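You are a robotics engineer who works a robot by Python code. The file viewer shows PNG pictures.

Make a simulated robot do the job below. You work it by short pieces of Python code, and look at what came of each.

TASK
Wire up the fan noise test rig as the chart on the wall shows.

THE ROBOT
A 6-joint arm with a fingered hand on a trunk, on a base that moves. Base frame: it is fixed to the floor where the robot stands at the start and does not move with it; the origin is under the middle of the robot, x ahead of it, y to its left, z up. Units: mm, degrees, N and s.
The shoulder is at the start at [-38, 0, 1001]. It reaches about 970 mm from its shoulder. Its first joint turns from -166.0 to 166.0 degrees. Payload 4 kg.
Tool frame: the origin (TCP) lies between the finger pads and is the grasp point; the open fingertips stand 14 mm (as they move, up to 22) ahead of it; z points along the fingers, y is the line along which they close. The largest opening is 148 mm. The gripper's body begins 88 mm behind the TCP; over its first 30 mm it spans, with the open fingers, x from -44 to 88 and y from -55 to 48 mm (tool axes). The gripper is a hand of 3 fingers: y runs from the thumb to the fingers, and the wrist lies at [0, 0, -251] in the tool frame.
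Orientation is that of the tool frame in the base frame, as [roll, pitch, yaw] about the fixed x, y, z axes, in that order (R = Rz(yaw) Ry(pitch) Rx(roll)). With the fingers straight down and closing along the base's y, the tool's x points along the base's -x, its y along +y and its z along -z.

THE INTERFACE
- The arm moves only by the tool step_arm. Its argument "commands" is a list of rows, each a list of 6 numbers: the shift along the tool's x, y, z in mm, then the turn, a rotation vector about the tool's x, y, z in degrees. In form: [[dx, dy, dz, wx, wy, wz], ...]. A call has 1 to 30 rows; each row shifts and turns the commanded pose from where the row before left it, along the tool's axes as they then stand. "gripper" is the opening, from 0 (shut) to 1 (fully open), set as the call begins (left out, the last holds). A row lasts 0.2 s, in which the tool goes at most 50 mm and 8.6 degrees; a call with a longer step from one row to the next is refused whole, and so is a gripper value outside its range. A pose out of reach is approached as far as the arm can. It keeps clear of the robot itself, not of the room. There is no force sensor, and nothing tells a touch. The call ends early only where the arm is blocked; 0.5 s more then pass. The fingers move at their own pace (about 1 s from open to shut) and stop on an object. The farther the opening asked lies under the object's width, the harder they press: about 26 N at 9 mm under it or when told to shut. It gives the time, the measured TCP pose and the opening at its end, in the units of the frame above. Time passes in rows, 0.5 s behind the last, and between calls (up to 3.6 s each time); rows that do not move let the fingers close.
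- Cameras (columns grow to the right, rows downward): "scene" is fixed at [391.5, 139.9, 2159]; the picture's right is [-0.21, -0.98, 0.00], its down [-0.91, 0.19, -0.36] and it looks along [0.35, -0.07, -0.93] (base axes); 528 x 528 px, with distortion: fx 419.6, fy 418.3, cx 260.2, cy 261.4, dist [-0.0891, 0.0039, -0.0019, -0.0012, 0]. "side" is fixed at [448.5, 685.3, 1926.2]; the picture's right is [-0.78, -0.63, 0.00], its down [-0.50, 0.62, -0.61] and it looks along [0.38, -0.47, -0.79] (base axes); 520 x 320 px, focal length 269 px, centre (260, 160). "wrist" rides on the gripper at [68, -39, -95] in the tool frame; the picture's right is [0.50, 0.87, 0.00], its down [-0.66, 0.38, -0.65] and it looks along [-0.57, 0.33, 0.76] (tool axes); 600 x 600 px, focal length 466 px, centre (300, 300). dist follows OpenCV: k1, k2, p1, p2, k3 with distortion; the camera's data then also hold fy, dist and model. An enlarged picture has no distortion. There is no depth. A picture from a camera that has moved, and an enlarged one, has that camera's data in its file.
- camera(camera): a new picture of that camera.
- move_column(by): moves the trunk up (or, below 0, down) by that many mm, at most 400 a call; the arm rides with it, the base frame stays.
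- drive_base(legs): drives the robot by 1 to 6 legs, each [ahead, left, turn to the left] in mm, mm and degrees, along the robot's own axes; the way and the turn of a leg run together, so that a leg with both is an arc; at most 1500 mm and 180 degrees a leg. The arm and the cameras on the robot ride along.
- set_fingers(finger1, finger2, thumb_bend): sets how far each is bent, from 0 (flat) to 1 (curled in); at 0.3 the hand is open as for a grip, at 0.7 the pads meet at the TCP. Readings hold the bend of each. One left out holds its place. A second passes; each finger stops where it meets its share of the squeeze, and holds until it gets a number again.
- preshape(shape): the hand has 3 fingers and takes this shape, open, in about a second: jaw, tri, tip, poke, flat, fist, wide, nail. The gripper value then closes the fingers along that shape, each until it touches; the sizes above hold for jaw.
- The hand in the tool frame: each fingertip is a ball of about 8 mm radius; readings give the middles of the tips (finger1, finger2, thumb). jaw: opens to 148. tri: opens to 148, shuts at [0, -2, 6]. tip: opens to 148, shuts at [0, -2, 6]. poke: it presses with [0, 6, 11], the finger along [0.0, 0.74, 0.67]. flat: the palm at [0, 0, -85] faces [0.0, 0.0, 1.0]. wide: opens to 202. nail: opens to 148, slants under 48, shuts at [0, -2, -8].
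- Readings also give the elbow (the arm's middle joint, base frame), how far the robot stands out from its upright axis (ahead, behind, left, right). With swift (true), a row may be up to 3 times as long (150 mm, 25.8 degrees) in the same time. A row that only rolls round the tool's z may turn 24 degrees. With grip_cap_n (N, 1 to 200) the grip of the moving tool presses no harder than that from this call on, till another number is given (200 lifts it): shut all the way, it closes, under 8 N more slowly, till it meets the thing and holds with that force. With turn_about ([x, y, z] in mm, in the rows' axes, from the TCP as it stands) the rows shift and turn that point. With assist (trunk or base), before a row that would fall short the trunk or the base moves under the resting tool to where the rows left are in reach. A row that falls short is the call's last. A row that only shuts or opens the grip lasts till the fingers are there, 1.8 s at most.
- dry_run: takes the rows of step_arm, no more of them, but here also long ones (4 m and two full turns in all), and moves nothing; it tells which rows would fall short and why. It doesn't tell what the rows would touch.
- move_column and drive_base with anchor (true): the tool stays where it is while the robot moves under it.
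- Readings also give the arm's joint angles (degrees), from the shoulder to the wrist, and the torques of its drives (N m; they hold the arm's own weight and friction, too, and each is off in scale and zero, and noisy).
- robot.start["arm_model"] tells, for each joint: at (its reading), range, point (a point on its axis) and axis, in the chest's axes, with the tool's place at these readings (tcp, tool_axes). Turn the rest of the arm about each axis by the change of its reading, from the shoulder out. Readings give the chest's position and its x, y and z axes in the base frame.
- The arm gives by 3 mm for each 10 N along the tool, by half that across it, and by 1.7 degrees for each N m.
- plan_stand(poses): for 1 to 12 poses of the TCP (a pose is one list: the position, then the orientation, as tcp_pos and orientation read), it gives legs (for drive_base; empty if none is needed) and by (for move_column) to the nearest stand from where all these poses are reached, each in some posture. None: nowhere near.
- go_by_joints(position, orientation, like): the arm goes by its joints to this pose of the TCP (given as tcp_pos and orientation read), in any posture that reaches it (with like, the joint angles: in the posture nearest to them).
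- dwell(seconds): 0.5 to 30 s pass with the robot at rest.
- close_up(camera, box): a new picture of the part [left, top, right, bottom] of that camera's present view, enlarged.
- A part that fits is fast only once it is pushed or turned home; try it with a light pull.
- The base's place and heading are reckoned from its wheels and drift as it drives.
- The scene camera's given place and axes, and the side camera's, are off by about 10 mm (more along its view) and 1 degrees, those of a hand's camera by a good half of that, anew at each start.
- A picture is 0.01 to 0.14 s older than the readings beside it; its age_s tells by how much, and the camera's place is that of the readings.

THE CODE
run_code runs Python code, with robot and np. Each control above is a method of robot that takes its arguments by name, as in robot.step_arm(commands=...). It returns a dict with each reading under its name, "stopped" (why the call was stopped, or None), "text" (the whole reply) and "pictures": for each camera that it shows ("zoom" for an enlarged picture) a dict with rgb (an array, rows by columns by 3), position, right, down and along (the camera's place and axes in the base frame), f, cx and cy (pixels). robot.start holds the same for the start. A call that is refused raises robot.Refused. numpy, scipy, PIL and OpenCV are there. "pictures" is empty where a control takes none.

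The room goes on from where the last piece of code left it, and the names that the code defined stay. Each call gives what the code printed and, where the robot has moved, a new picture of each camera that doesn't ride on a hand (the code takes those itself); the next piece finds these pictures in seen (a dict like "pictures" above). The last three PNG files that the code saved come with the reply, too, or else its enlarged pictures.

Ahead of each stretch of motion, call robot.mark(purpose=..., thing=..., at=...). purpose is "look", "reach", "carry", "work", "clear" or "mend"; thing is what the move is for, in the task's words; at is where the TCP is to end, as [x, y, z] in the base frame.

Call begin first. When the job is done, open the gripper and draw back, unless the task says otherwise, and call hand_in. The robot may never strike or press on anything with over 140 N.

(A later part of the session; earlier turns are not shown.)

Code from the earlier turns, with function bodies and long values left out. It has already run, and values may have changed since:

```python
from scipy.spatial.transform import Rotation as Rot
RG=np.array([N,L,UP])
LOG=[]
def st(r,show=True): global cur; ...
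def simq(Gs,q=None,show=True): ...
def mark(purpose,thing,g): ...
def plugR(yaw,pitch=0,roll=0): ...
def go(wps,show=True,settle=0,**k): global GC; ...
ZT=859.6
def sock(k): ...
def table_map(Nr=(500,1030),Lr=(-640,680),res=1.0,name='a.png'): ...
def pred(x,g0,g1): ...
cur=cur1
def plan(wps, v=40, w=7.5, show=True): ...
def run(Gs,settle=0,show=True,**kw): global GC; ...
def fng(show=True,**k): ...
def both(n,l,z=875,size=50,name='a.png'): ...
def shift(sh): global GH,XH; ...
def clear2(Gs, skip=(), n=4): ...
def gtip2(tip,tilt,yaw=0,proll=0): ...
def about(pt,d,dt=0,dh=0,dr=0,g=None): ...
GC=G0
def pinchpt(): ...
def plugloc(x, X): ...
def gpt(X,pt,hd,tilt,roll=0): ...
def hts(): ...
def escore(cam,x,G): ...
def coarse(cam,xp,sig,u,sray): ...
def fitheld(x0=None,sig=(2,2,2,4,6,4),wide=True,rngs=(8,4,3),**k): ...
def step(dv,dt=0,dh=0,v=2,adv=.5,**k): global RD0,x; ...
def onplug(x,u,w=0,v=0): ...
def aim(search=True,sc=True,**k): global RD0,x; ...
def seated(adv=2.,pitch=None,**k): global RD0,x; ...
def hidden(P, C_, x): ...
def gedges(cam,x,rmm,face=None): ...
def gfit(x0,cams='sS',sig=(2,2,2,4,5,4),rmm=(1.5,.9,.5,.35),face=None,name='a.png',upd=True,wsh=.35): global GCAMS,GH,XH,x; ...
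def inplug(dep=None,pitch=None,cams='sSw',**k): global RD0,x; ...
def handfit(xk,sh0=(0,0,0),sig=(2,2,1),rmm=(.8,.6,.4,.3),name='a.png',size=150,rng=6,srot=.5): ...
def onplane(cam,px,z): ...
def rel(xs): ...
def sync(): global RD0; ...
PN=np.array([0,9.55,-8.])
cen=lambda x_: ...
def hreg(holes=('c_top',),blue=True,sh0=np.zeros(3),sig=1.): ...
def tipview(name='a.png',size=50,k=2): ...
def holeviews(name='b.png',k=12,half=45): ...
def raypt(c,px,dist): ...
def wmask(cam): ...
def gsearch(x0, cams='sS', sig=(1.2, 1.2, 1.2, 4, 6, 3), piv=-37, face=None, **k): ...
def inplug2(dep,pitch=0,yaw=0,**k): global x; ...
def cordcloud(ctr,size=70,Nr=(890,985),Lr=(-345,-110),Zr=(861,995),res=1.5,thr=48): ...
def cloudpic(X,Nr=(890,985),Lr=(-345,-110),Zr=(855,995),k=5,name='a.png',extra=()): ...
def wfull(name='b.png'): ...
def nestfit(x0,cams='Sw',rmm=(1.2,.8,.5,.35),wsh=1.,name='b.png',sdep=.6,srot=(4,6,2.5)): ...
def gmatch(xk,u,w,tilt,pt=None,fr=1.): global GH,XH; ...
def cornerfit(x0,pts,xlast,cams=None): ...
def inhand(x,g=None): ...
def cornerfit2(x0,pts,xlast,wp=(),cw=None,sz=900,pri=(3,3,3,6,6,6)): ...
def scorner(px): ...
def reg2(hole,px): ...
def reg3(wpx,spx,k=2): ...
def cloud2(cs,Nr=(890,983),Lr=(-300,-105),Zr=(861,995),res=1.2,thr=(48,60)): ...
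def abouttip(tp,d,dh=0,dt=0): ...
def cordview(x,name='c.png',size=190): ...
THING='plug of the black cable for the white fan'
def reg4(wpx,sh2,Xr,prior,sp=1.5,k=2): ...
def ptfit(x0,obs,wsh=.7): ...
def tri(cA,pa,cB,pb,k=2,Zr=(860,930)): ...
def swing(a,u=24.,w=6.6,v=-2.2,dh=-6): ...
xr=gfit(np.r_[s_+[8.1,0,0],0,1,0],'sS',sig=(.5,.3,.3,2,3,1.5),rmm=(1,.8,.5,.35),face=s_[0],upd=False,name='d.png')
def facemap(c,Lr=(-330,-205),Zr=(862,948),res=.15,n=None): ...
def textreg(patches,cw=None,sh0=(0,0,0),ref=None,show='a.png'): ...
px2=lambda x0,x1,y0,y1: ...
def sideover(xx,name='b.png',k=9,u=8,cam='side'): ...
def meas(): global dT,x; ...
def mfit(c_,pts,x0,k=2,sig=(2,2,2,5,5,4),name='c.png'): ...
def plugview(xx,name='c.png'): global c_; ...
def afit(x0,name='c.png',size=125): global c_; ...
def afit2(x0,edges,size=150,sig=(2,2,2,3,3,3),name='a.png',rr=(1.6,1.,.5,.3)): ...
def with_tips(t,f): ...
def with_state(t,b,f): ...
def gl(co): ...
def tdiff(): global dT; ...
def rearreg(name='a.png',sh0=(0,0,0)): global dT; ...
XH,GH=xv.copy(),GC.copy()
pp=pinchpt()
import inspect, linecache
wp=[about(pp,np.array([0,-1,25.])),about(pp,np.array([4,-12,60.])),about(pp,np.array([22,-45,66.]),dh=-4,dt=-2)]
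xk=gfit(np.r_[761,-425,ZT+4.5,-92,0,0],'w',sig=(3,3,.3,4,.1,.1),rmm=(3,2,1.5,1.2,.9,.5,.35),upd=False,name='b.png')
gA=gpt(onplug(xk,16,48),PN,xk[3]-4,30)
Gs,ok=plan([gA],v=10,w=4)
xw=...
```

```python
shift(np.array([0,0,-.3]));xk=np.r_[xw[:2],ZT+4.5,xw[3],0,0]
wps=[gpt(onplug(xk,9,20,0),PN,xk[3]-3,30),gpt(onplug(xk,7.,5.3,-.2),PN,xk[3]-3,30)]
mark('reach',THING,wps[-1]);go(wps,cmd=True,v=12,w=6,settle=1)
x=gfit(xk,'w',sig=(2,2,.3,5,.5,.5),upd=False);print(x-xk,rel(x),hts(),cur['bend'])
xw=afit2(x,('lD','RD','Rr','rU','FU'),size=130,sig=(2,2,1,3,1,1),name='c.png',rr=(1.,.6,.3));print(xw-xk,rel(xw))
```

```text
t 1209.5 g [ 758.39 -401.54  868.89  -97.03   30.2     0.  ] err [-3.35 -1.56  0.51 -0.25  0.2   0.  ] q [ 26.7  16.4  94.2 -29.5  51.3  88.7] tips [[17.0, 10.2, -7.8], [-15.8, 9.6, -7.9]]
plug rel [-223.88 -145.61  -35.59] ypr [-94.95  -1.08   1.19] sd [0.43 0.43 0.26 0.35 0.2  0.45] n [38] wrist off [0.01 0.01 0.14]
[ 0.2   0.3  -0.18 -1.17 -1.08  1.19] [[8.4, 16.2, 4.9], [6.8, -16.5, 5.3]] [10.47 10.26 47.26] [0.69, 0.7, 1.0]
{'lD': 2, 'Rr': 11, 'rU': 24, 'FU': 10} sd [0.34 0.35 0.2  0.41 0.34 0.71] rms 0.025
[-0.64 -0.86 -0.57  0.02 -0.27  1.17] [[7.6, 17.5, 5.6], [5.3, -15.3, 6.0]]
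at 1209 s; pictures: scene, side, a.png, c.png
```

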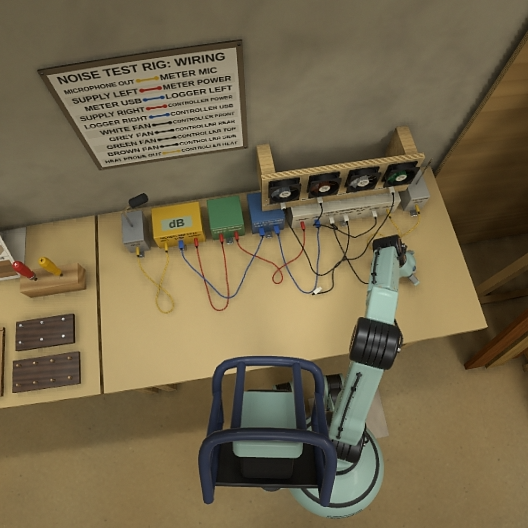

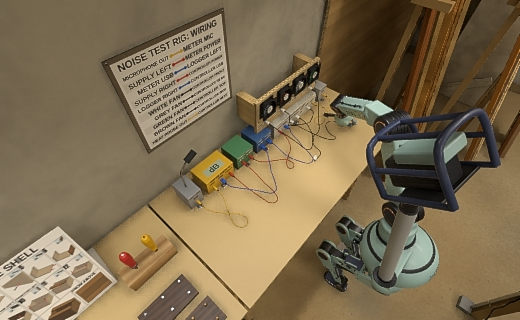

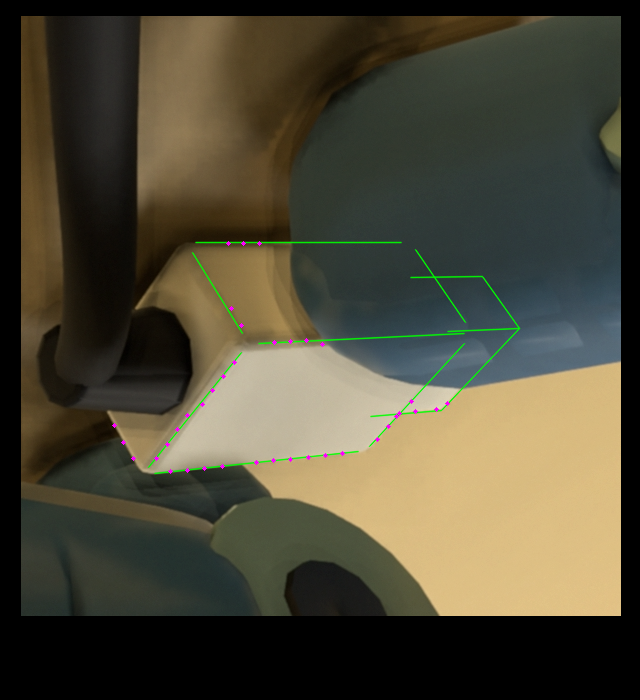

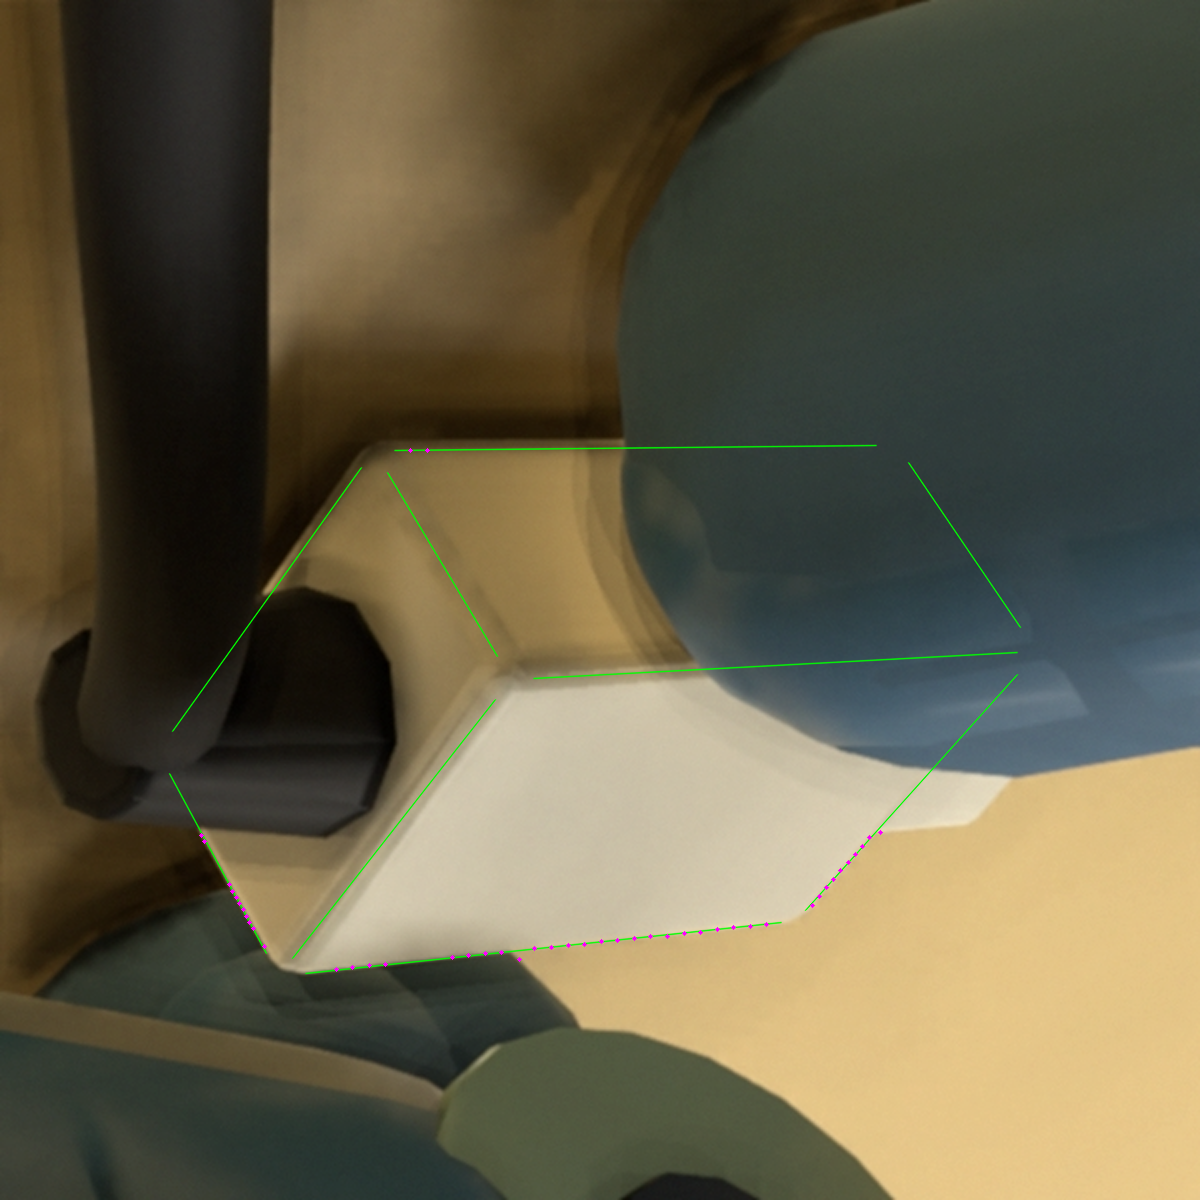

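```python
xk=np.r_[x[:2],ZT+4.5,(x[3]+xw[3])/2,0,0];Rb=RG@plugR(xk[3],0,0);key='c_top';s_=sock(key)
fng(a=1,b=1);print(hts(),rel(xk))
x0=xk.copy();x0[:3]+=Rb@[-2.2,0,0]
x=gfit(x0,'w',sig=(1.5,1.5,.5,3,3,3),rmm=(2,1.5,1.2,.9,.5,.35),wsh=.3);print(x,rel(x))
if cur['fingertips'][0][0]-cur['fingertips'][1][0]>24 and abs(x[3]-xk[3])<7:
    pp=pinchpt();mark('carry',THING,gpt(s_+[-25,0,7],pp,0,32))
    go([about(pp,Rb@[0,0,5.]),about(pp,np.array([14,8,32.]),dh=8)],cmd=True,v=11,w=4);print(hts(),cur['joint torques'])
    x=gfit(pred(XH,GH,GC),'w',sig=(1.5,1.5,1.5,3,4,3),rmm=(2,1.5,1.2,.9,.5,.35),wsh=.01,name='b.png');print(x,rel(x))
    xw=afit2(x,('lD','RD','Rr','rU','FU'),size=130,sig=(2,2,2,3,3,3),name='c.png',rr=(1.,.6,.3));print(xw-x,rel(xw))
```

```text
t 1210.4 bend [0.7, 0.7, 1.0] [[15.3, 8.0, -6.9], [-14.8, 9.0, -6.9], [0.6, 26.8, -40.7]] w 26.5
[10.39 10.9  49.06] [[7.2, 14.7, 3.6], [6.8, -15.4, 4.1]]
plug rel [-223.38 -144.84  -36.04] ypr [-95.09  -1.33   2.45] sd [0.44 0.45 0.34 0.36 0.26 0.7 ] n [28] wrist off [ 0.02 -0.04 -0.09]
[ 760.91 -423.64  863.46  -95.09   -1.33    2.45] [[7.7, 14.1, 3.1], [7.7, -15.9, 4.9]]
t 1212.1 g [ 772.44 -393.42  901.69  -88.73   30.2    -0.1 ] err [-3.09 -1.41  1.31  0.05  0.2  -0.1 ] q [ 26.5  13.2  93.4 -27.4  50.7  79. ] tips [[15.6, 9.4, -5.3], [-15.0, 7.3, -6.5]]
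[40.68 40.72 82.62] [3.06, -17.88, 0.76, -6.63, -0.36, -0.13, 0.14]
plug rel [-201.92 -137.24   -5.08] ypr [-74.1   -1.44   5.15] sd [1.32 1.29 1.31 1.19 1.33 4.31] n [6] wrist off [ 0. -0. -0.]
[ 782.37 -416.04  894.43  -74.1    -1.44    5.15] [[11.8, 14.7, 2.8], [1.7, -14.2, 5.1]]
{'Rr': 2, 'rU': 1} sd [1.55 1.38 1.45 3.   2.99 2.98] rms 0.088
[-0.02  0.08 -0.14  0.01 -0.15 -0.09] [[11.8, 14.7, 2.9], [1.7, -14.2, 5.2]]
at 1212 s; pictures: scene, side, a.png, b.png, c.png
```

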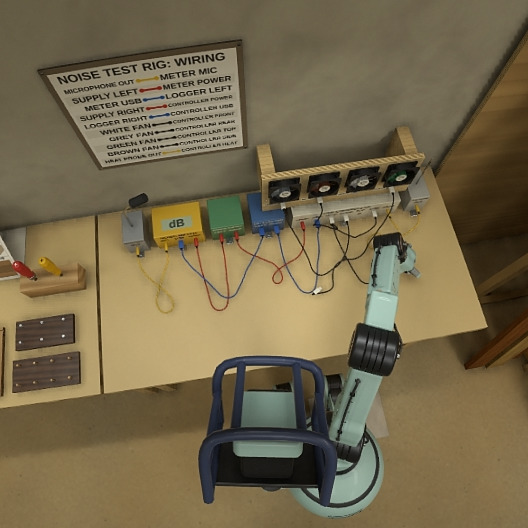

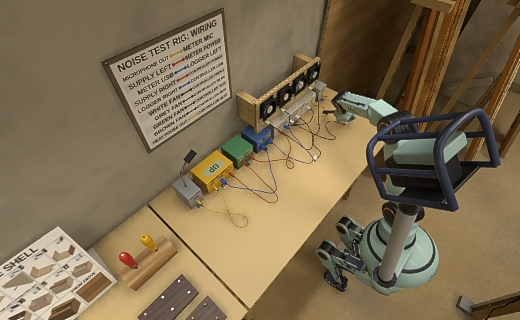

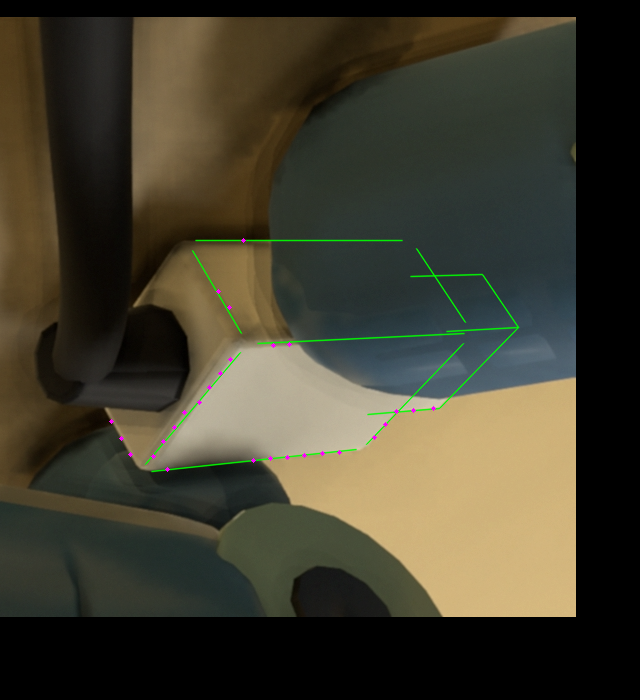

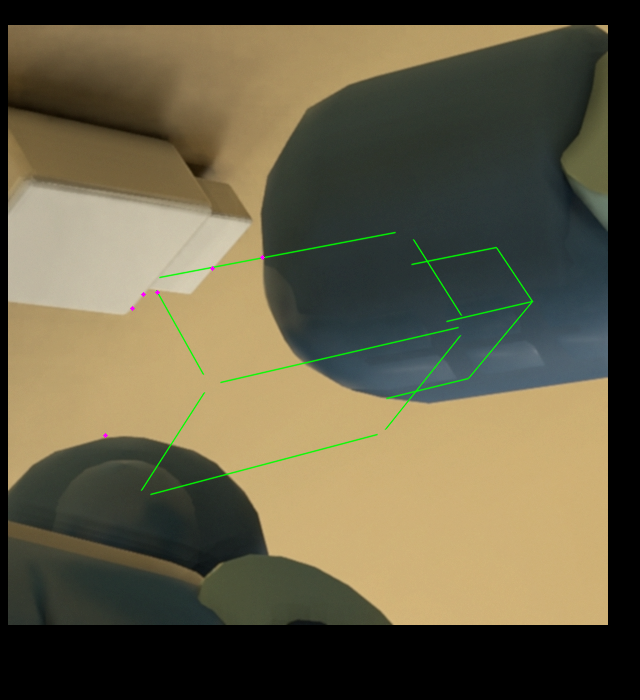

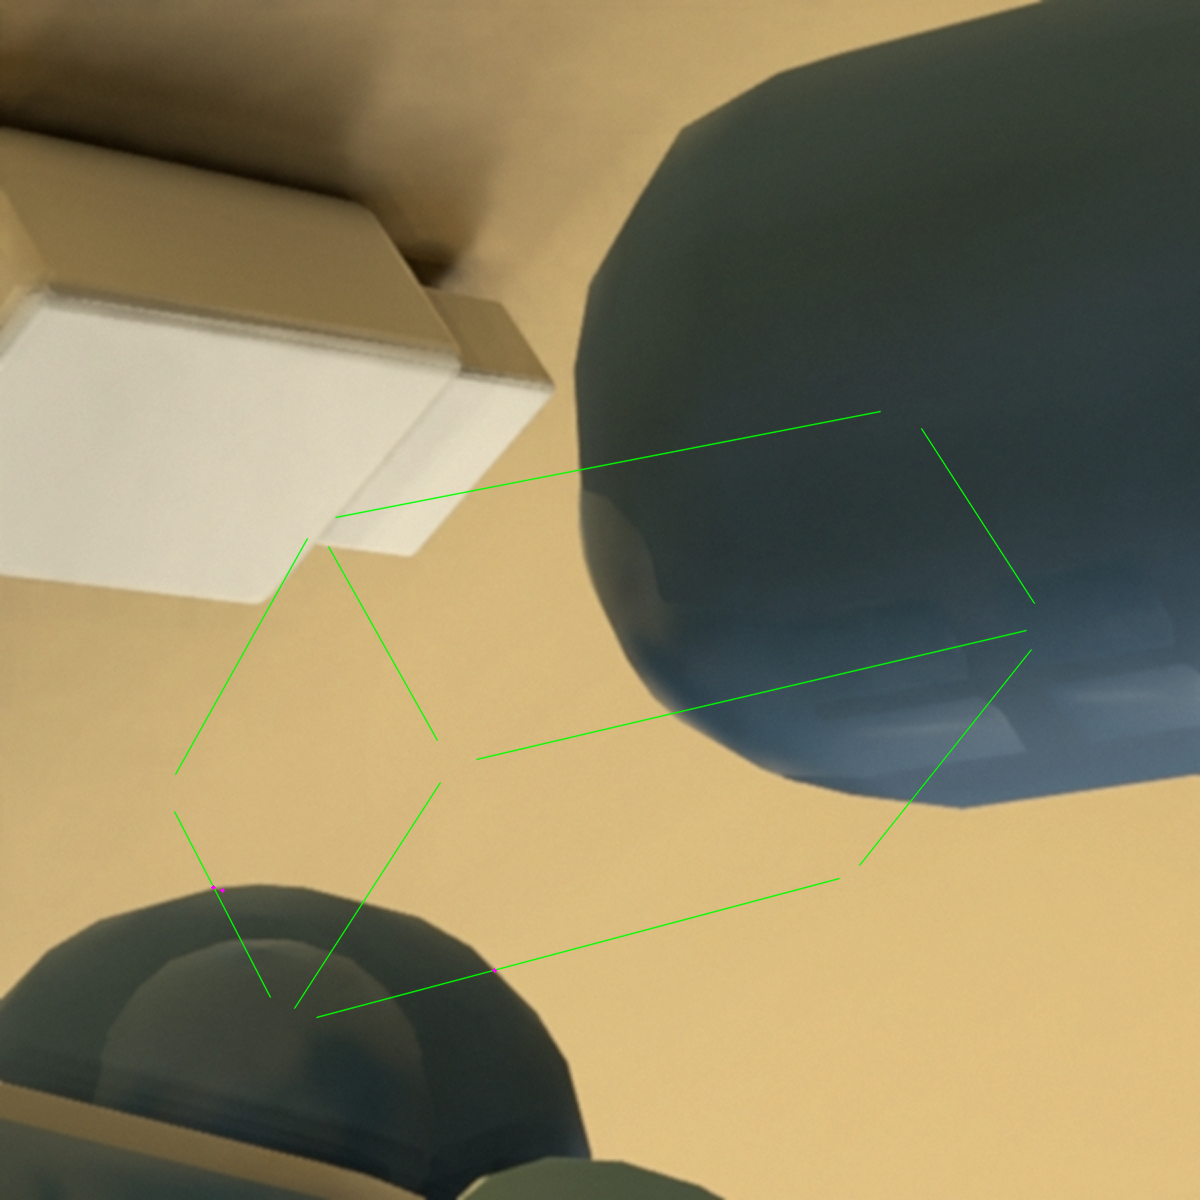

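```python
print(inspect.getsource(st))
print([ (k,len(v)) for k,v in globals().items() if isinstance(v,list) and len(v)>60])
print(cur['text'])
xk0=xk.copy()
xw=afit2(xk,('lD','RD','Rr','rU','FU','Fl'),size=130,sig=(3,3,2,3,2,2),name='c.png',rr=(2.5,1.2,.6,.3));print(xw-xk,xw)
x=gfit(xk,'w',sig=(2,2,.3,5,.5,.5),upd=False);print(x-xk)
```

```text
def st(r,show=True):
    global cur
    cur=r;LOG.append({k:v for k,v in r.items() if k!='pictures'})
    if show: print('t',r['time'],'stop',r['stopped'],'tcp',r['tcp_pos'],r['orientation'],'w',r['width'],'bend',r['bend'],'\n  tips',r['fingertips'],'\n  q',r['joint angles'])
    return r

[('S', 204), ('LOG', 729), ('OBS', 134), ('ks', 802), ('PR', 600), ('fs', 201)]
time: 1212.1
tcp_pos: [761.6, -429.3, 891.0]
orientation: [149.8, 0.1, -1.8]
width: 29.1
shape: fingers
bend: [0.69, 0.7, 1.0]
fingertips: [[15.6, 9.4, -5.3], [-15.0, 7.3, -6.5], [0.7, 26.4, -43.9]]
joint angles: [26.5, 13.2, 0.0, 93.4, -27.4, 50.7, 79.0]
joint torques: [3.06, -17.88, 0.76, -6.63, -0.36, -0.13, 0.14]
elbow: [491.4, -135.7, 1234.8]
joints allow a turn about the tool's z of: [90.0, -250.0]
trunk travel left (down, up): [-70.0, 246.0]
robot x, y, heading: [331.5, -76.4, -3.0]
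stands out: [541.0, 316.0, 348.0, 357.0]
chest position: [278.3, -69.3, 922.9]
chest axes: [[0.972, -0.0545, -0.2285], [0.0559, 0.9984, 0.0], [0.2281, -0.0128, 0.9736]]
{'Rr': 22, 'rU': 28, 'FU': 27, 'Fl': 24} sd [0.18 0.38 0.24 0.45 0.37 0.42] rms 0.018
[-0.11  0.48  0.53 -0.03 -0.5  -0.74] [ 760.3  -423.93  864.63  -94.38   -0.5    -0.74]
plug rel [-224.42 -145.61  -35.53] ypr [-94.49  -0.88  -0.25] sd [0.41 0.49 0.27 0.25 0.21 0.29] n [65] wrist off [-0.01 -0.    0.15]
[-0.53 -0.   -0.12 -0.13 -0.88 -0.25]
at 1212 s; pictures: c.png, a.png
```

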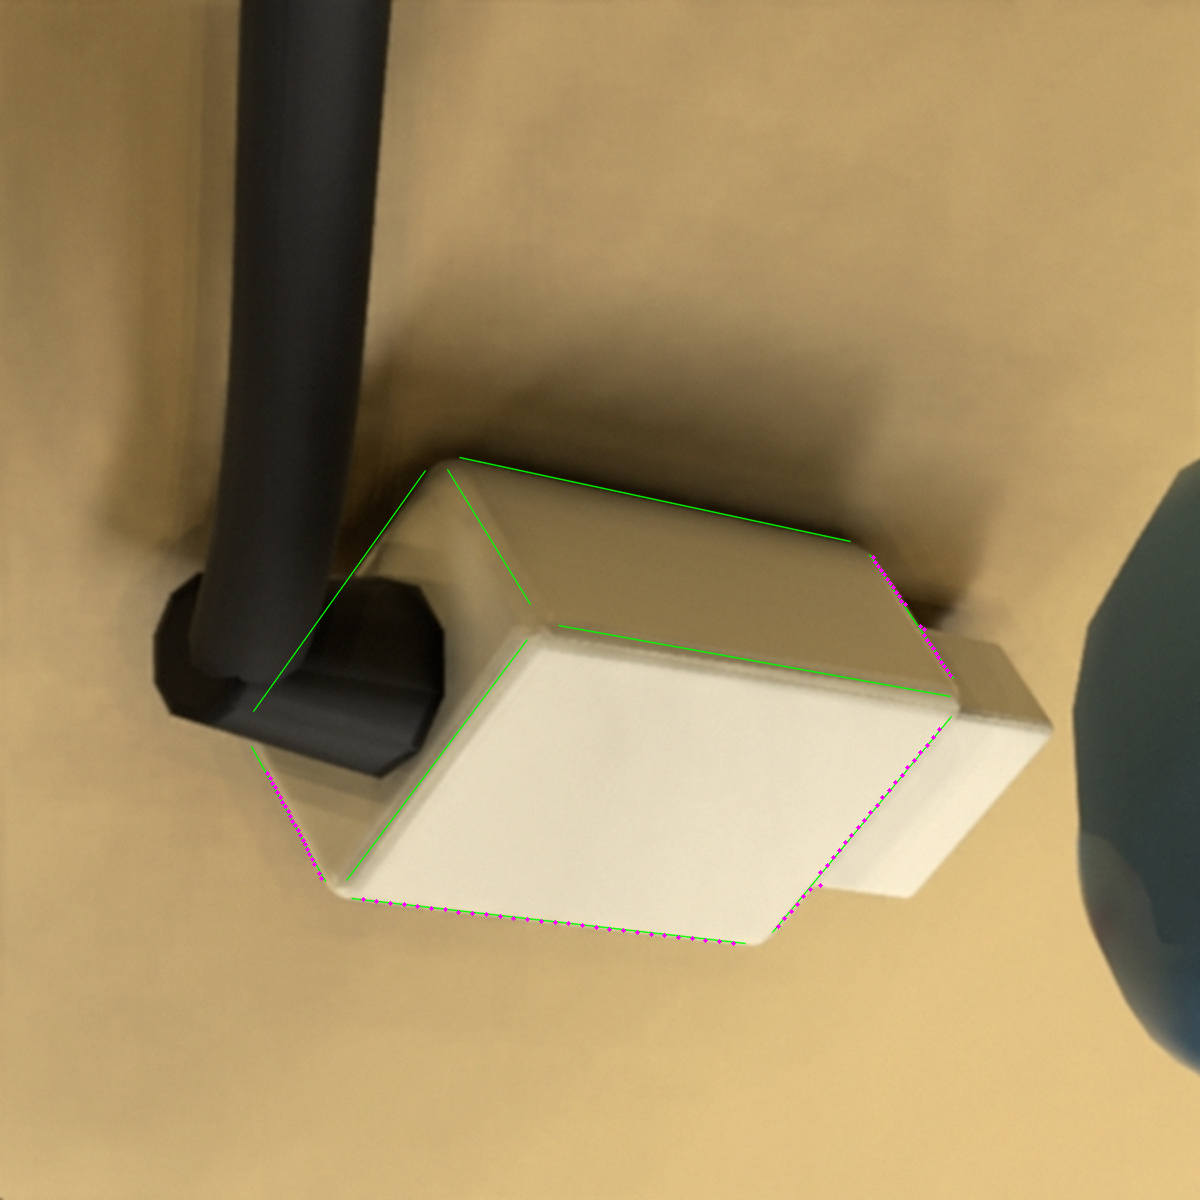

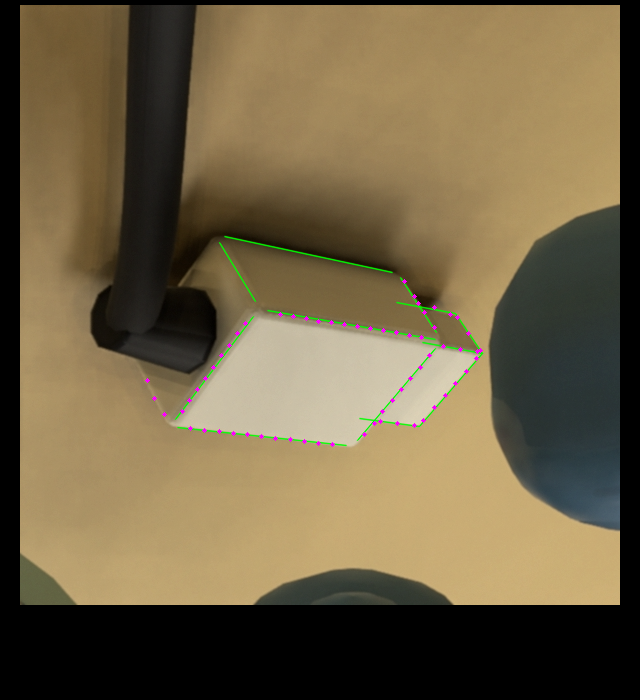

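```python
def h_(r):
    R_=Rot.from_euler('xyz',r['orientation'],degrees=True).as_matrix();return ((np.array(r['fingertips'])@R_.T+r['tcp_pos'])[:2,2]-ZT).round(1)
for i in range(len(LOG)-330,len(LOG)-1):
    r=LOG[i];f=np.array(r['fingertips']);p=LOG[i-1];fp=np.array(p['fingertips'])
    if h_(r).max()<16 and fp[0,0]-fp[1,0]>31 and 15<f[0,0]-f[1,0]<31 and f[0,2]<0:
        n_=LOG[i+1]
        print(r['time'],'pre',h_(p),fp[:2].tolist(),'\n     pinch',h_(r),f[:2].tolist(),r['bend'],'\n     after',h_(n_),n_['fingertips'][:2],n_['bend'])
```

```text
676.7 pre [8.3 8.8] [[21.3, 11.9, -7.5], [-21.1, 12.4, -7.9]] 
     pinch [10.2 10.3] [[15.3, 8.9, -9.9], [-15.0, 8.1, -9.8]] [0.71, 0.71, 0.58] 
     after [31.9 31.9] [[14.8, 6.8, -8.9], [-15.5, 6.6, -8.8]] [0.71, 0.71, 0.59]
710.9 pre [9.3 9. ] [[20.0, 10.9, -7.9], [-19.0, 10.8, -7.9]] 
     pinch [9.5 9.5] [[13.5, 6.1, -7.5], [-13.0, 5.1, -7.6]] [0.72, 0.72, 0.61] 
     after [31.4 31.5] [[13.7, 7.2, -7.1], [-14.4, 7.9, -7.5]] [0.71, 0.71, 0.61]
753.1 pre [10.1 10.8] [[19.8, 11.8, -8.1], [-19.3, 10.3, -8.3]] 
     pinch [8.5 8.6] [[7.6, 5.1, -6.0], [-8.9, 5.0, -5.9]] [0.73, 0.73, 0.64] 
     after [181.8 177.6] [[6.7, 4.3, -8.0], [-6.8, 4.2, -7.4]] [0.74, 0.74, 0.64]
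778.0 pre [13.1 12.2] [[15.4, 8.7, -7.5], [-18.0, 9.1, -5.9]] 
     pinch [12.1 12. ] [[11.4, 3.9, -8.9], [-14.2, 5.2, -7.9]] [0.73, 0.71, 1.0] 
     after [33.2 32.6] [[11.8, 3.3, -9.8], [-14.2, 5.2, -7.9]] [0.73, 0.71, 1.0]
792.9 pre [12.5 13.4] [[17.0, 9.2, -7.6], [-17.0, 10.3, -7.8]] 
     pinch [12.5 12.2] [[14.3, 5.4, -9.7], [-14.3, 5.3, -9.2]] [0.72, 0.72, 1.0] 
     after [32.4 32. ] [[14.3, 5.4, -9.7], [-14.3, 5.3, -9.2]] [0.72, 0.72, 1.0]
875.0 pre [11.6 11.1] [[16.7, 9.4, -8.5], [-16.8, 9.7, -7.7]] 
     pinch [10.9 10.3] [[13.7, 6.0, -9.5], [-13.5, 5.3, -9.2]] [0.72, 0.72, 1.0] 
     after [35.9 35.2] [[13.7, 6.0, -9.5], [-13.5, 5.3, -9.2]] [0.72, 0.72, 1.0]
919.0 pre [11.9 11.4] [[16.9, 10.1, -8.4], [-17.3, 8.7, -8.6]] 
     pinch [10.2 10.6] [[14.5, 7.0, -8.1], [-13.3, 6.2, -9.0]] [0.71, 0.72, 1.0] 
     after [36.6 37.3] [[14.5, 7.0, -8.1], [-13.3, 5.3, -9.8]] [0.71, 0.72, 1.0]
967.7 pre [10.9 12.3] [[15.9, 9.1, -7.1], [-16.1, 10.5, -7.9]] 
     pinch [10.2 12.2] [[13.6, 6.8, -7.5], [-12.6, 5.7, -10.5]] [0.71, 0.72, 1.0] 
     after [38.9 39.9] [[15.2, 7.3, -8.3], [-12.6, 5.7, -10.5]] [0.71, 0.72, 1.0]
1004.6 pre [13.3 12.1] [[16.8, 9.8, -9.3], [-16.5, 10.0, -7.9]] 
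     pinch [12.2 11.7] [[14.0, 6.0, -10.1], [-14.4, 7.4, -8.7]] [0.71, 0.72, 1.0] 
     after [38.7 37.9] [[14.0, 6.0, -10.1], [-13.2, 5.7, -9.3]] [0.71, 0.72, 1.0]
1046.4 pre [10.  10.7] [[16.8, 9.5, -7.7], [-15.9, 10.0, -8.4]] 
     pinch [10.7 10.6] [[14.4, 7.0, -9.6], [-12.8, 6.1, -10.0]] [0.71, 0.72, 1.0] 
     after [38.6 38.6] [[14.4, 7.0, -9.6], [-12.8, 6.1, -10.0]] [0.71, 0.72, 1.0]
1086.3 pre [10.4 10.4] [[16.5, 9.6, -8.1], [-15.9, 8.9, -8.4]] 
     pinch [ 9.9 11.1] [[14.3, 8.1, -8.1], [-13.7, 6.9, -10.1]] [0.71, 0.72, 1.0] 
     after [37.4 37.8] [[13.5, 6.3, -9.1], [-14.9, 6.9, -9.4]] [0.71, 0.72, 1.0]
1132.6 pre [11.1 11.2] [[18.6, 10.1, -8.6], [-16.6, 10.3, -8.7]] 
     pinch [11.4 10.8] [[15.3, 7.9, -10.2], [-13.2, 7.1, -10.0]] [0.71, 0.72, 1.0] 
     after [41.1 40.5] [[15.3, 7.9, -10.2], [-13.2, 7.1, -10.0]] [0.72, 0.72, 1.0]
1176.2 pre [10.4 10.6] [[17.5, 10.0, -9.2], [-16.6, 10.3, -9.3]] 
     pinch [10.4 11.5] [[14.9, 9.6, -8.1], [-13.0, 7.5, -10.7]] [0.7, 0.72, 1.0] 
     after [42.6 44.7] [[16.0, 7.6, -8.3], [-12.5, 6.6, -11.3]] [0.7, 0.73, 1.0]
1210.4 pre [10.5 10.3] [[17.0, 10.2, -7.8], [-15.8, 9.6, -7.9]] 
     pinch [10.4 10.9] [[15.3, 8.0, -6.9], [-14.8, 9.0, -6.9]] [0.7, 0.7, 1.0] 
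     after [40.7 40.7] [[15.6, 9.4, -5.3], [-15.0, 7.3, -6.5]] [0.69, 0.7, 1.0]
at 1212 s; pictures: none, as the robot has not moved
```

```python
xk=np.r_[(x[:2]+xw[:2])/2,ZT+4.5,(x[3]+xw[3])/2,0,0]
gP=gpt(onplug(xk,7.2,6.6,-.2),PN,xk[3]-3,30);mark('mend',THING,gP)
Gs,ok=plan([gpt(onplug(xk,9,33),PN,xk[3]-3,30)],v=4,w=2.2);print(len(Gs))
run(Gs,gripper=.15,grip_cap_n=8,settle=0);fng(t=1)
go([gpt(onplug(xk,8,18),PN,xk[3]-3,30),gP],cmd=True,v=10,w=6,settle=1)
x=gfit(xk,'w',sig=(2,2,.3,5,.5,.5),upd=False);print(x-xk,rel(x),hts(),cur['bend'])
```

```text
7 rows 1 0 every row is in reach []
7
t 1213.7 g [ 759.03 -405.06  895.47  -97.33   29.9     0.1 ] err [-2.9  -3.59 -0.6   0.1  -0.1   0.1 ] q [ 27.3  14.9  91.7 -27.6  54.5  85.9] tips [[16.6, 9.6, -8.4], [-17.4, 9.4, -8.3]]
t 1215.0 bend [0.69, 0.69, 0.93] [[16.6, 9.6, -8.4], [-17.4, 9.4, -8.3], [0.0, 1.2, -17.7]] w 6.2
t 1216.3 g [ 757.99 -404.32  867.97  -97.33   29.9     0.1 ] err [-3.89 -4.66 -1.7   0.1  -0.1   0.1 ] q [ 26.8  16.4  94.  -29.1  51.3  88.6] tips [[16.6, 9.6, -8.4], [-17.4, 9.4, -8.3]]
plug rel [-224.25 -145.41  -35.36] ypr [-95.54  -1.21  -0.18] sd [0.47 0.49 0.54 0.25 0.24 0.44] n [28] wrist off [ 0.01 -0.    0.73]
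[-0.05 -0.04  0.05 -1.1  -1.21 -0.18] [[7.4, 16.0, 6.5], [6.2, -18.0, 6.2]] [ 9.8   9.55 39.35] [0.69, 0.7, 0.99]
at 1216 s; pictures: scene, side, a.png
```

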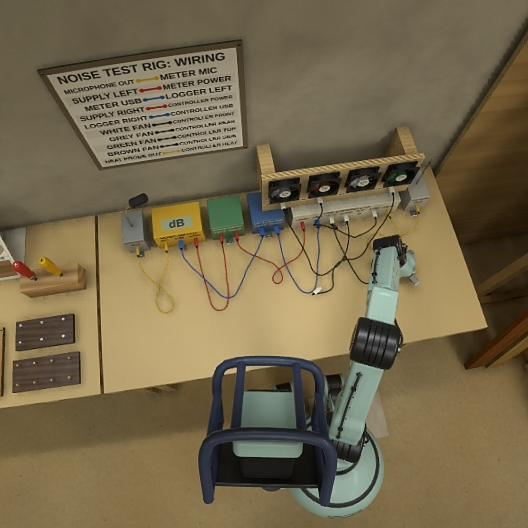

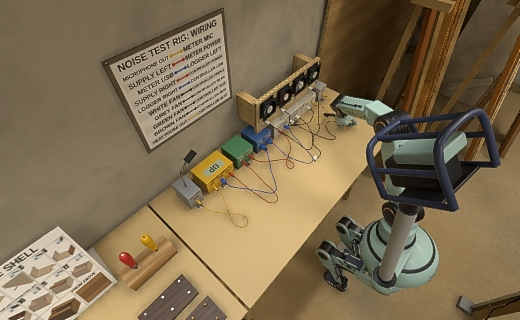

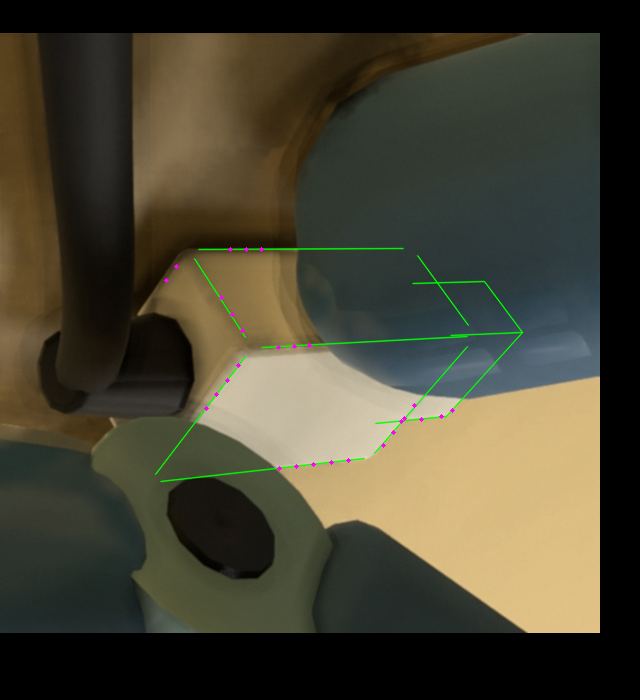

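```python
xk=np.r_[x[:2],ZT+4.5,x[3]+.5,0,0];Rb=RG@plugR(xk[3],0,0)
fng(a=1,b=1);print(hts(),rel(xk))
x0=xk.copy();x0[:3]+=Rb@[-2.2,0,0]
x=gfit(x0,'w',sig=(1.5,1.5,.5,3,3,3),rmm=(2,1.5,1.2,.9,.5,.35),wsh=.3);print(x,rel(x),plugloc(xk,x[:3]))
```

```text
t 1217.6 bend [0.72, 0.72, 1.0] [[13.8, 6.8, -10.1], [-13.8, 6.8, -10.0], [-0.3, 26.6, -43.3]] w 26.3
[10.17 10.03 48.8 ] [[4.3, 13.5, 7.0], [3.2, -14.0, 7.0]]
plug rel [-224.87 -141.95  -34.34] ypr [-99.33  -0.81   1.71] sd [0.42 0.4  0.44 0.3  0.26 0.63] n [30] wrist off [0.01 0.04 0.2 ]
[ 759.43 -420.75  865.16  -99.33   -0.81    1.71] [[6.6, 12.9, 5.3], [7.6, -14.7, 6.0]] [-3.4  -0.92  1.06]
at 1218 s; pictures: scene, side, a.png
```

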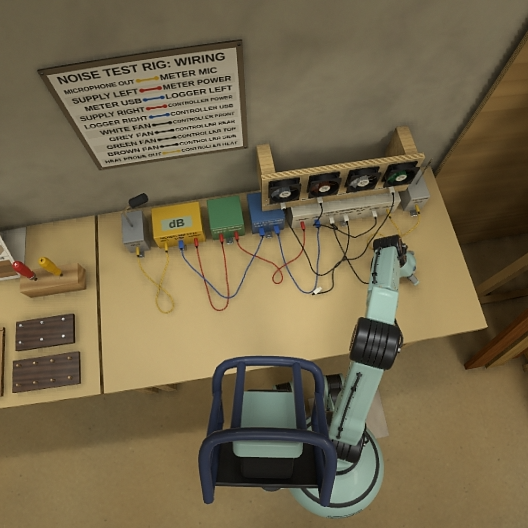

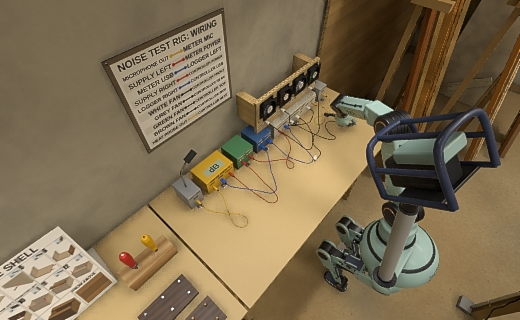

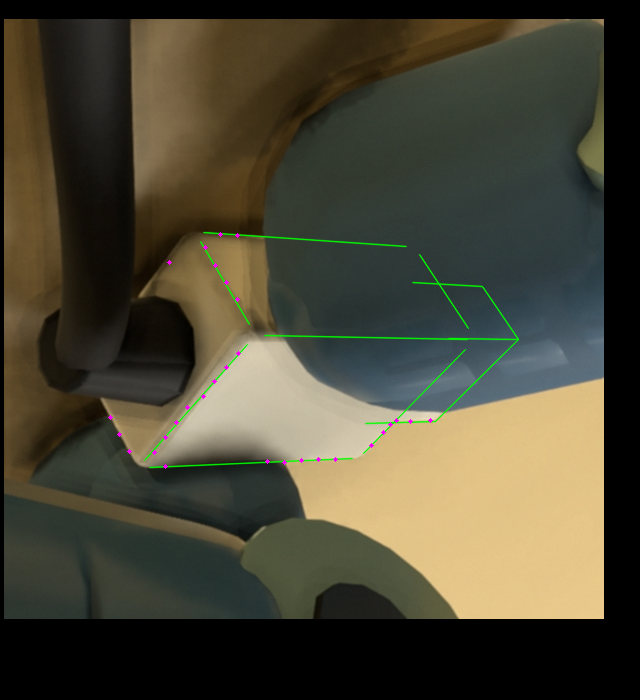

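```python
pp=pinchpt();mark('carry',THING,gpt(s_+[-25,0,7],pp,0,32))
go([about(pp,Rb@[0,0,5.]),about(pp,np.array([14,8,32.]),dh=10)],cmd=True,v=11,w=4);print(hts(),cur['joint torques'])
x=gfit(pred(XH,GH,GC),'w',sig=(1.5,1.5,1.5,3,4,3),rmm=(2,1.5,1.2,.9,.5,.35),wsh=.01,name='b.png');print(x,rel(x))
xw=afit2(x,('lD','RD','Rr','rU','FU'),size=130,sig=(2,2,2,3,3,3),name='c.png',rr=(1.,.6,.3));print(xw-x,rel(xw))
```

```text
t 1219.1 g [ 773.99 -393.25  902.28  -87.43   30.1    -0.1 ] err [-2.17 -1.58  0.61  0.    0.1  -0.1 ] q [ 26.6  12.9  93.8 -27.1  49.9  77.7] tips [[15.1, 7.0, -9.0], [-12.8, 5.7, -9.6]]
[43.27 43.19 82.8 ] [3.22, -18.07, 0.48, -6.77, -0.36, -0.29, 0.07]
plug rel [-206.5  -134.26   -2.58] ypr [-87.84  -0.    -2.07] sd [0.23 0.3  0.19 0.3  0.3  0.67] n [31] wrist off [-0. -0. -0.]
[ 777.8  -413.07  896.93  -87.84   -0.     -2.07] [[7.5, 14.1, 5.9], [6.3, -13.8, 4.7]]
{'Rr': 12, 'rU': 2} sd [1.59 1.36 1.1  2.98 2.31 2.13] rms 0.153
[-0.17 -0.16  0.43 -0.17  0.12 -0.12] [[7.3, 14.2, 5.5], [6.2, -13.7, 4.3]]
at 1219 s; pictures: scene, side, b.png, c.png
```

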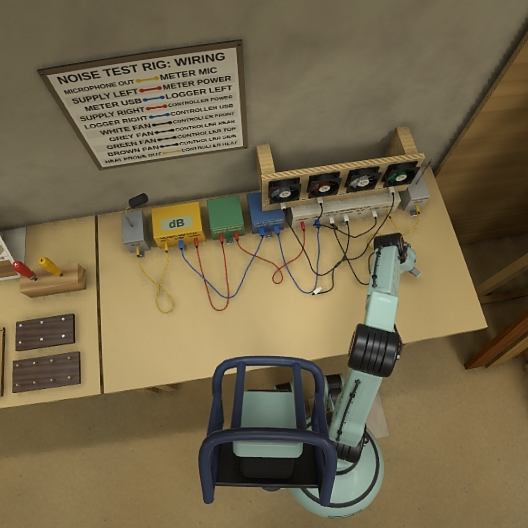

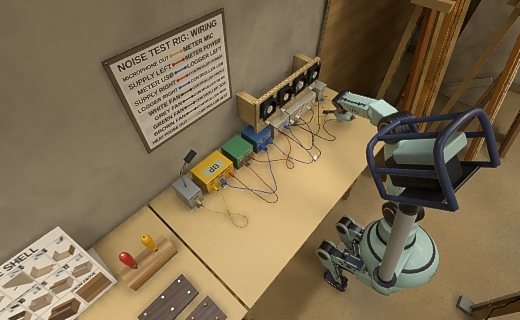

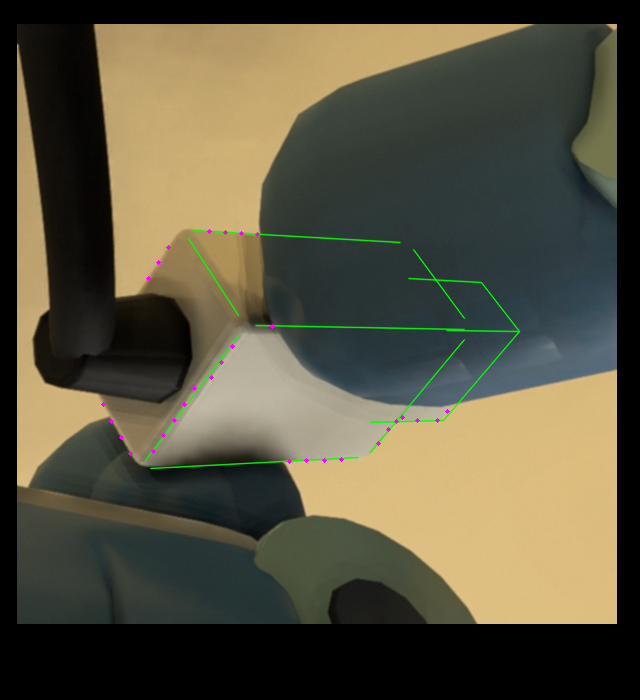

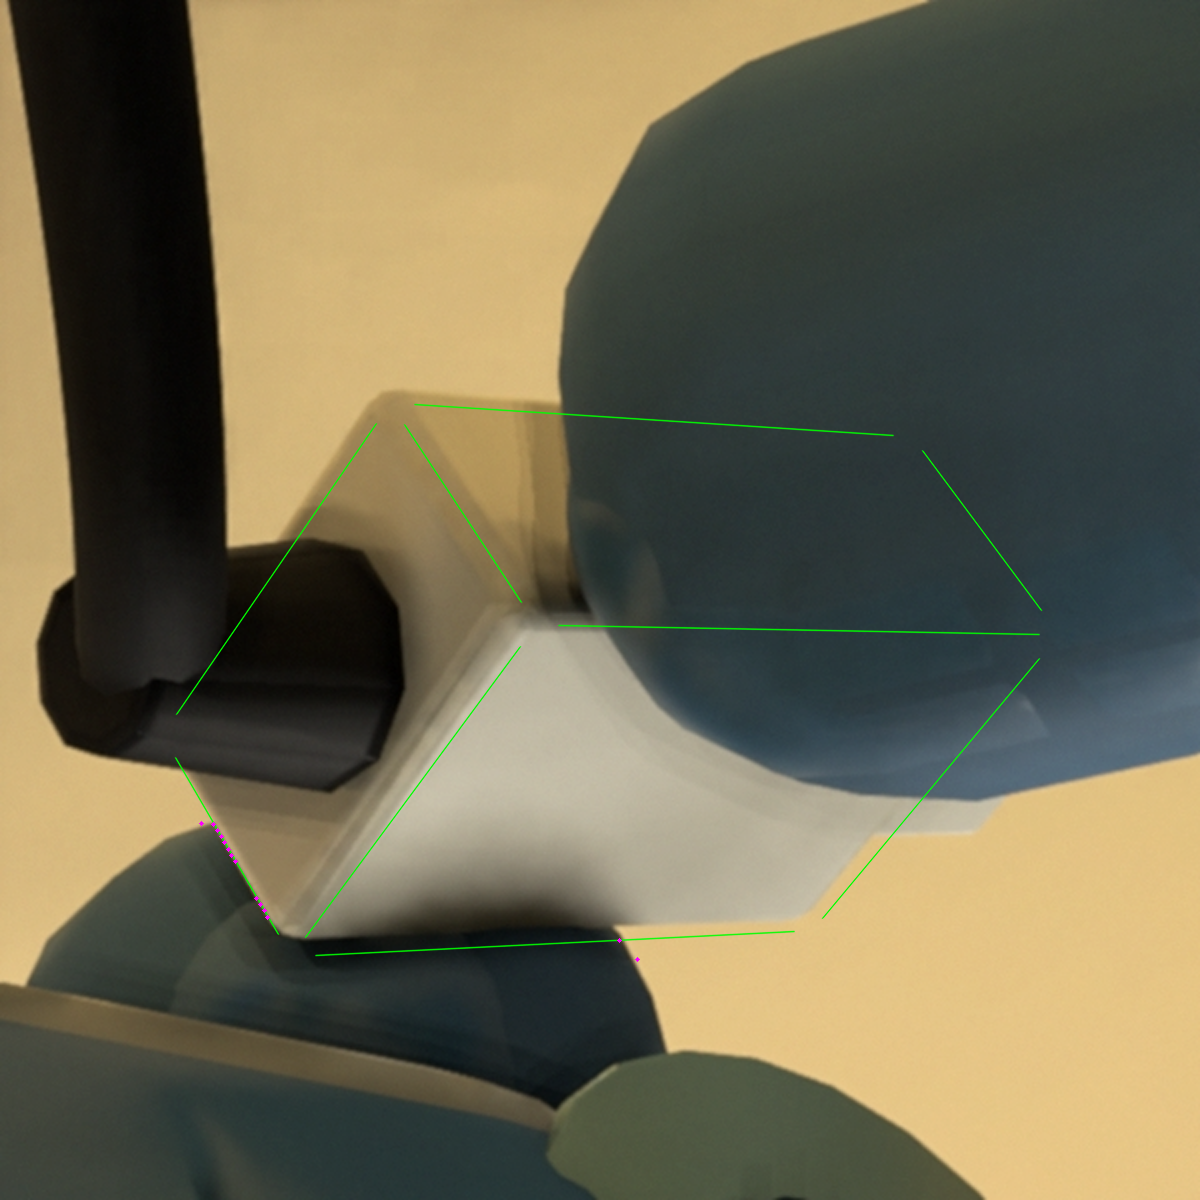

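```python
pp=pinchpt()
wp=[gpt(np.array([820,-350,942.]),pp,-48,31),gpt(np.array([897,-294,968.]),pp,-18,35),gtip2(np.array([992,s_[1]-2,972.]),40,0,0),gtip2(np.array([974,s_[1]-2,955.]),35,0,0),gtip2(s_+[-5,-1,2.5],30,0,-.8)]
Gs,ok=plan(wp,v=22,w=5.5);simq(Gs);print(clear2(Gs),len(Gs),wp[-1])
if ok:
    run(Gs,settle=1)
    x=gfit(pred(XH,GH,GC),'w',sig=(1.5,1.,1.,3,4,3),rmm=(1.5,1.2,.9,.5,.35),wsh=.01,name='d.png');print(rel(x),cur['joint torques'])
    sh2=handfit(xr,sh0=(-1,-1,0),sig=(1.5,1.5,1.5),rng=4.2,name='d.png',size=190,srot=1.)
    rearreg('a.png',sh2);xv=afit(x,'c.png');wfull('b.png')
```

```text
22 rows 1 0 every row is in reach []
n 22 end q [ 26.  22.  77.  27.  44. -40.] min [ 26.   5.  77. -27.  34. -46.] max [28. 22. 99. 37. 49. 75.] step [1. 3. 5. 6. 3. 9.] err 0.0
[(5.8, 'c_side', 'f2dip'), (8.6, 'c_rear', 'f1dip'), (12.1, 'device', 'f1dip'), (12.7, 'device', 'f2dip')] 22 [ 957.85 -280.73  906.74    0.41   30.      1.27]
t 1223.9 g [ 956.24 -283.3   907.18    0.57   30.1     1.2 ] err [-1.61 -2.57  0.44  0.16  0.1  -0.07] q [ 26.1  22.2  77.3  27.6  44.4 -40.3] tips [[15.1, 7.0, -9.0], [-12.8, 5.7, -9.6]]
plug rel [-4.81 -0.84  2.58] ypr [ 0.52  1.43 -1.18] sd [0.26 0.23 0.2  0.29 0.25 0.65] n [33] wrist off [ 0.  0. -0.]
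[[7.6, 14.1, 6.5], [6.1, -13.8, 5.2]] [3.12, -20.53, 0.47, -7.76, 0.29, -0.43, 0.12]
hand shift [-2.14 -0.58  1.07] rot [-0.14  1.34  1.21] ray [ 0.86 -0.12 -0.5 ] n 43
{'lD': 28, 'RD': 13, 'Rr': 28, 'rU': 28, 'FU': 28, 'Fl': 28} sd [0.18 0.02 0.08 0.1  0.18 0.22] rms 0.006
rear ypr [-0.2  -1.16 -0.86] hand shift [-0.04 -1.    0.27]
tip [-4.71 -2.05  2.81] ypr [ 0.23  1.54 -1.35] {'lD': 9, 'RD': 13, 'Rr': 23, 'rU': 21, 'FU': 9} [[7.4, 14.1, 6.6], [6.1, -13.7, 5.2]]
at 1224 s; pictures: scene, side, a.png, c.png, b.png
```

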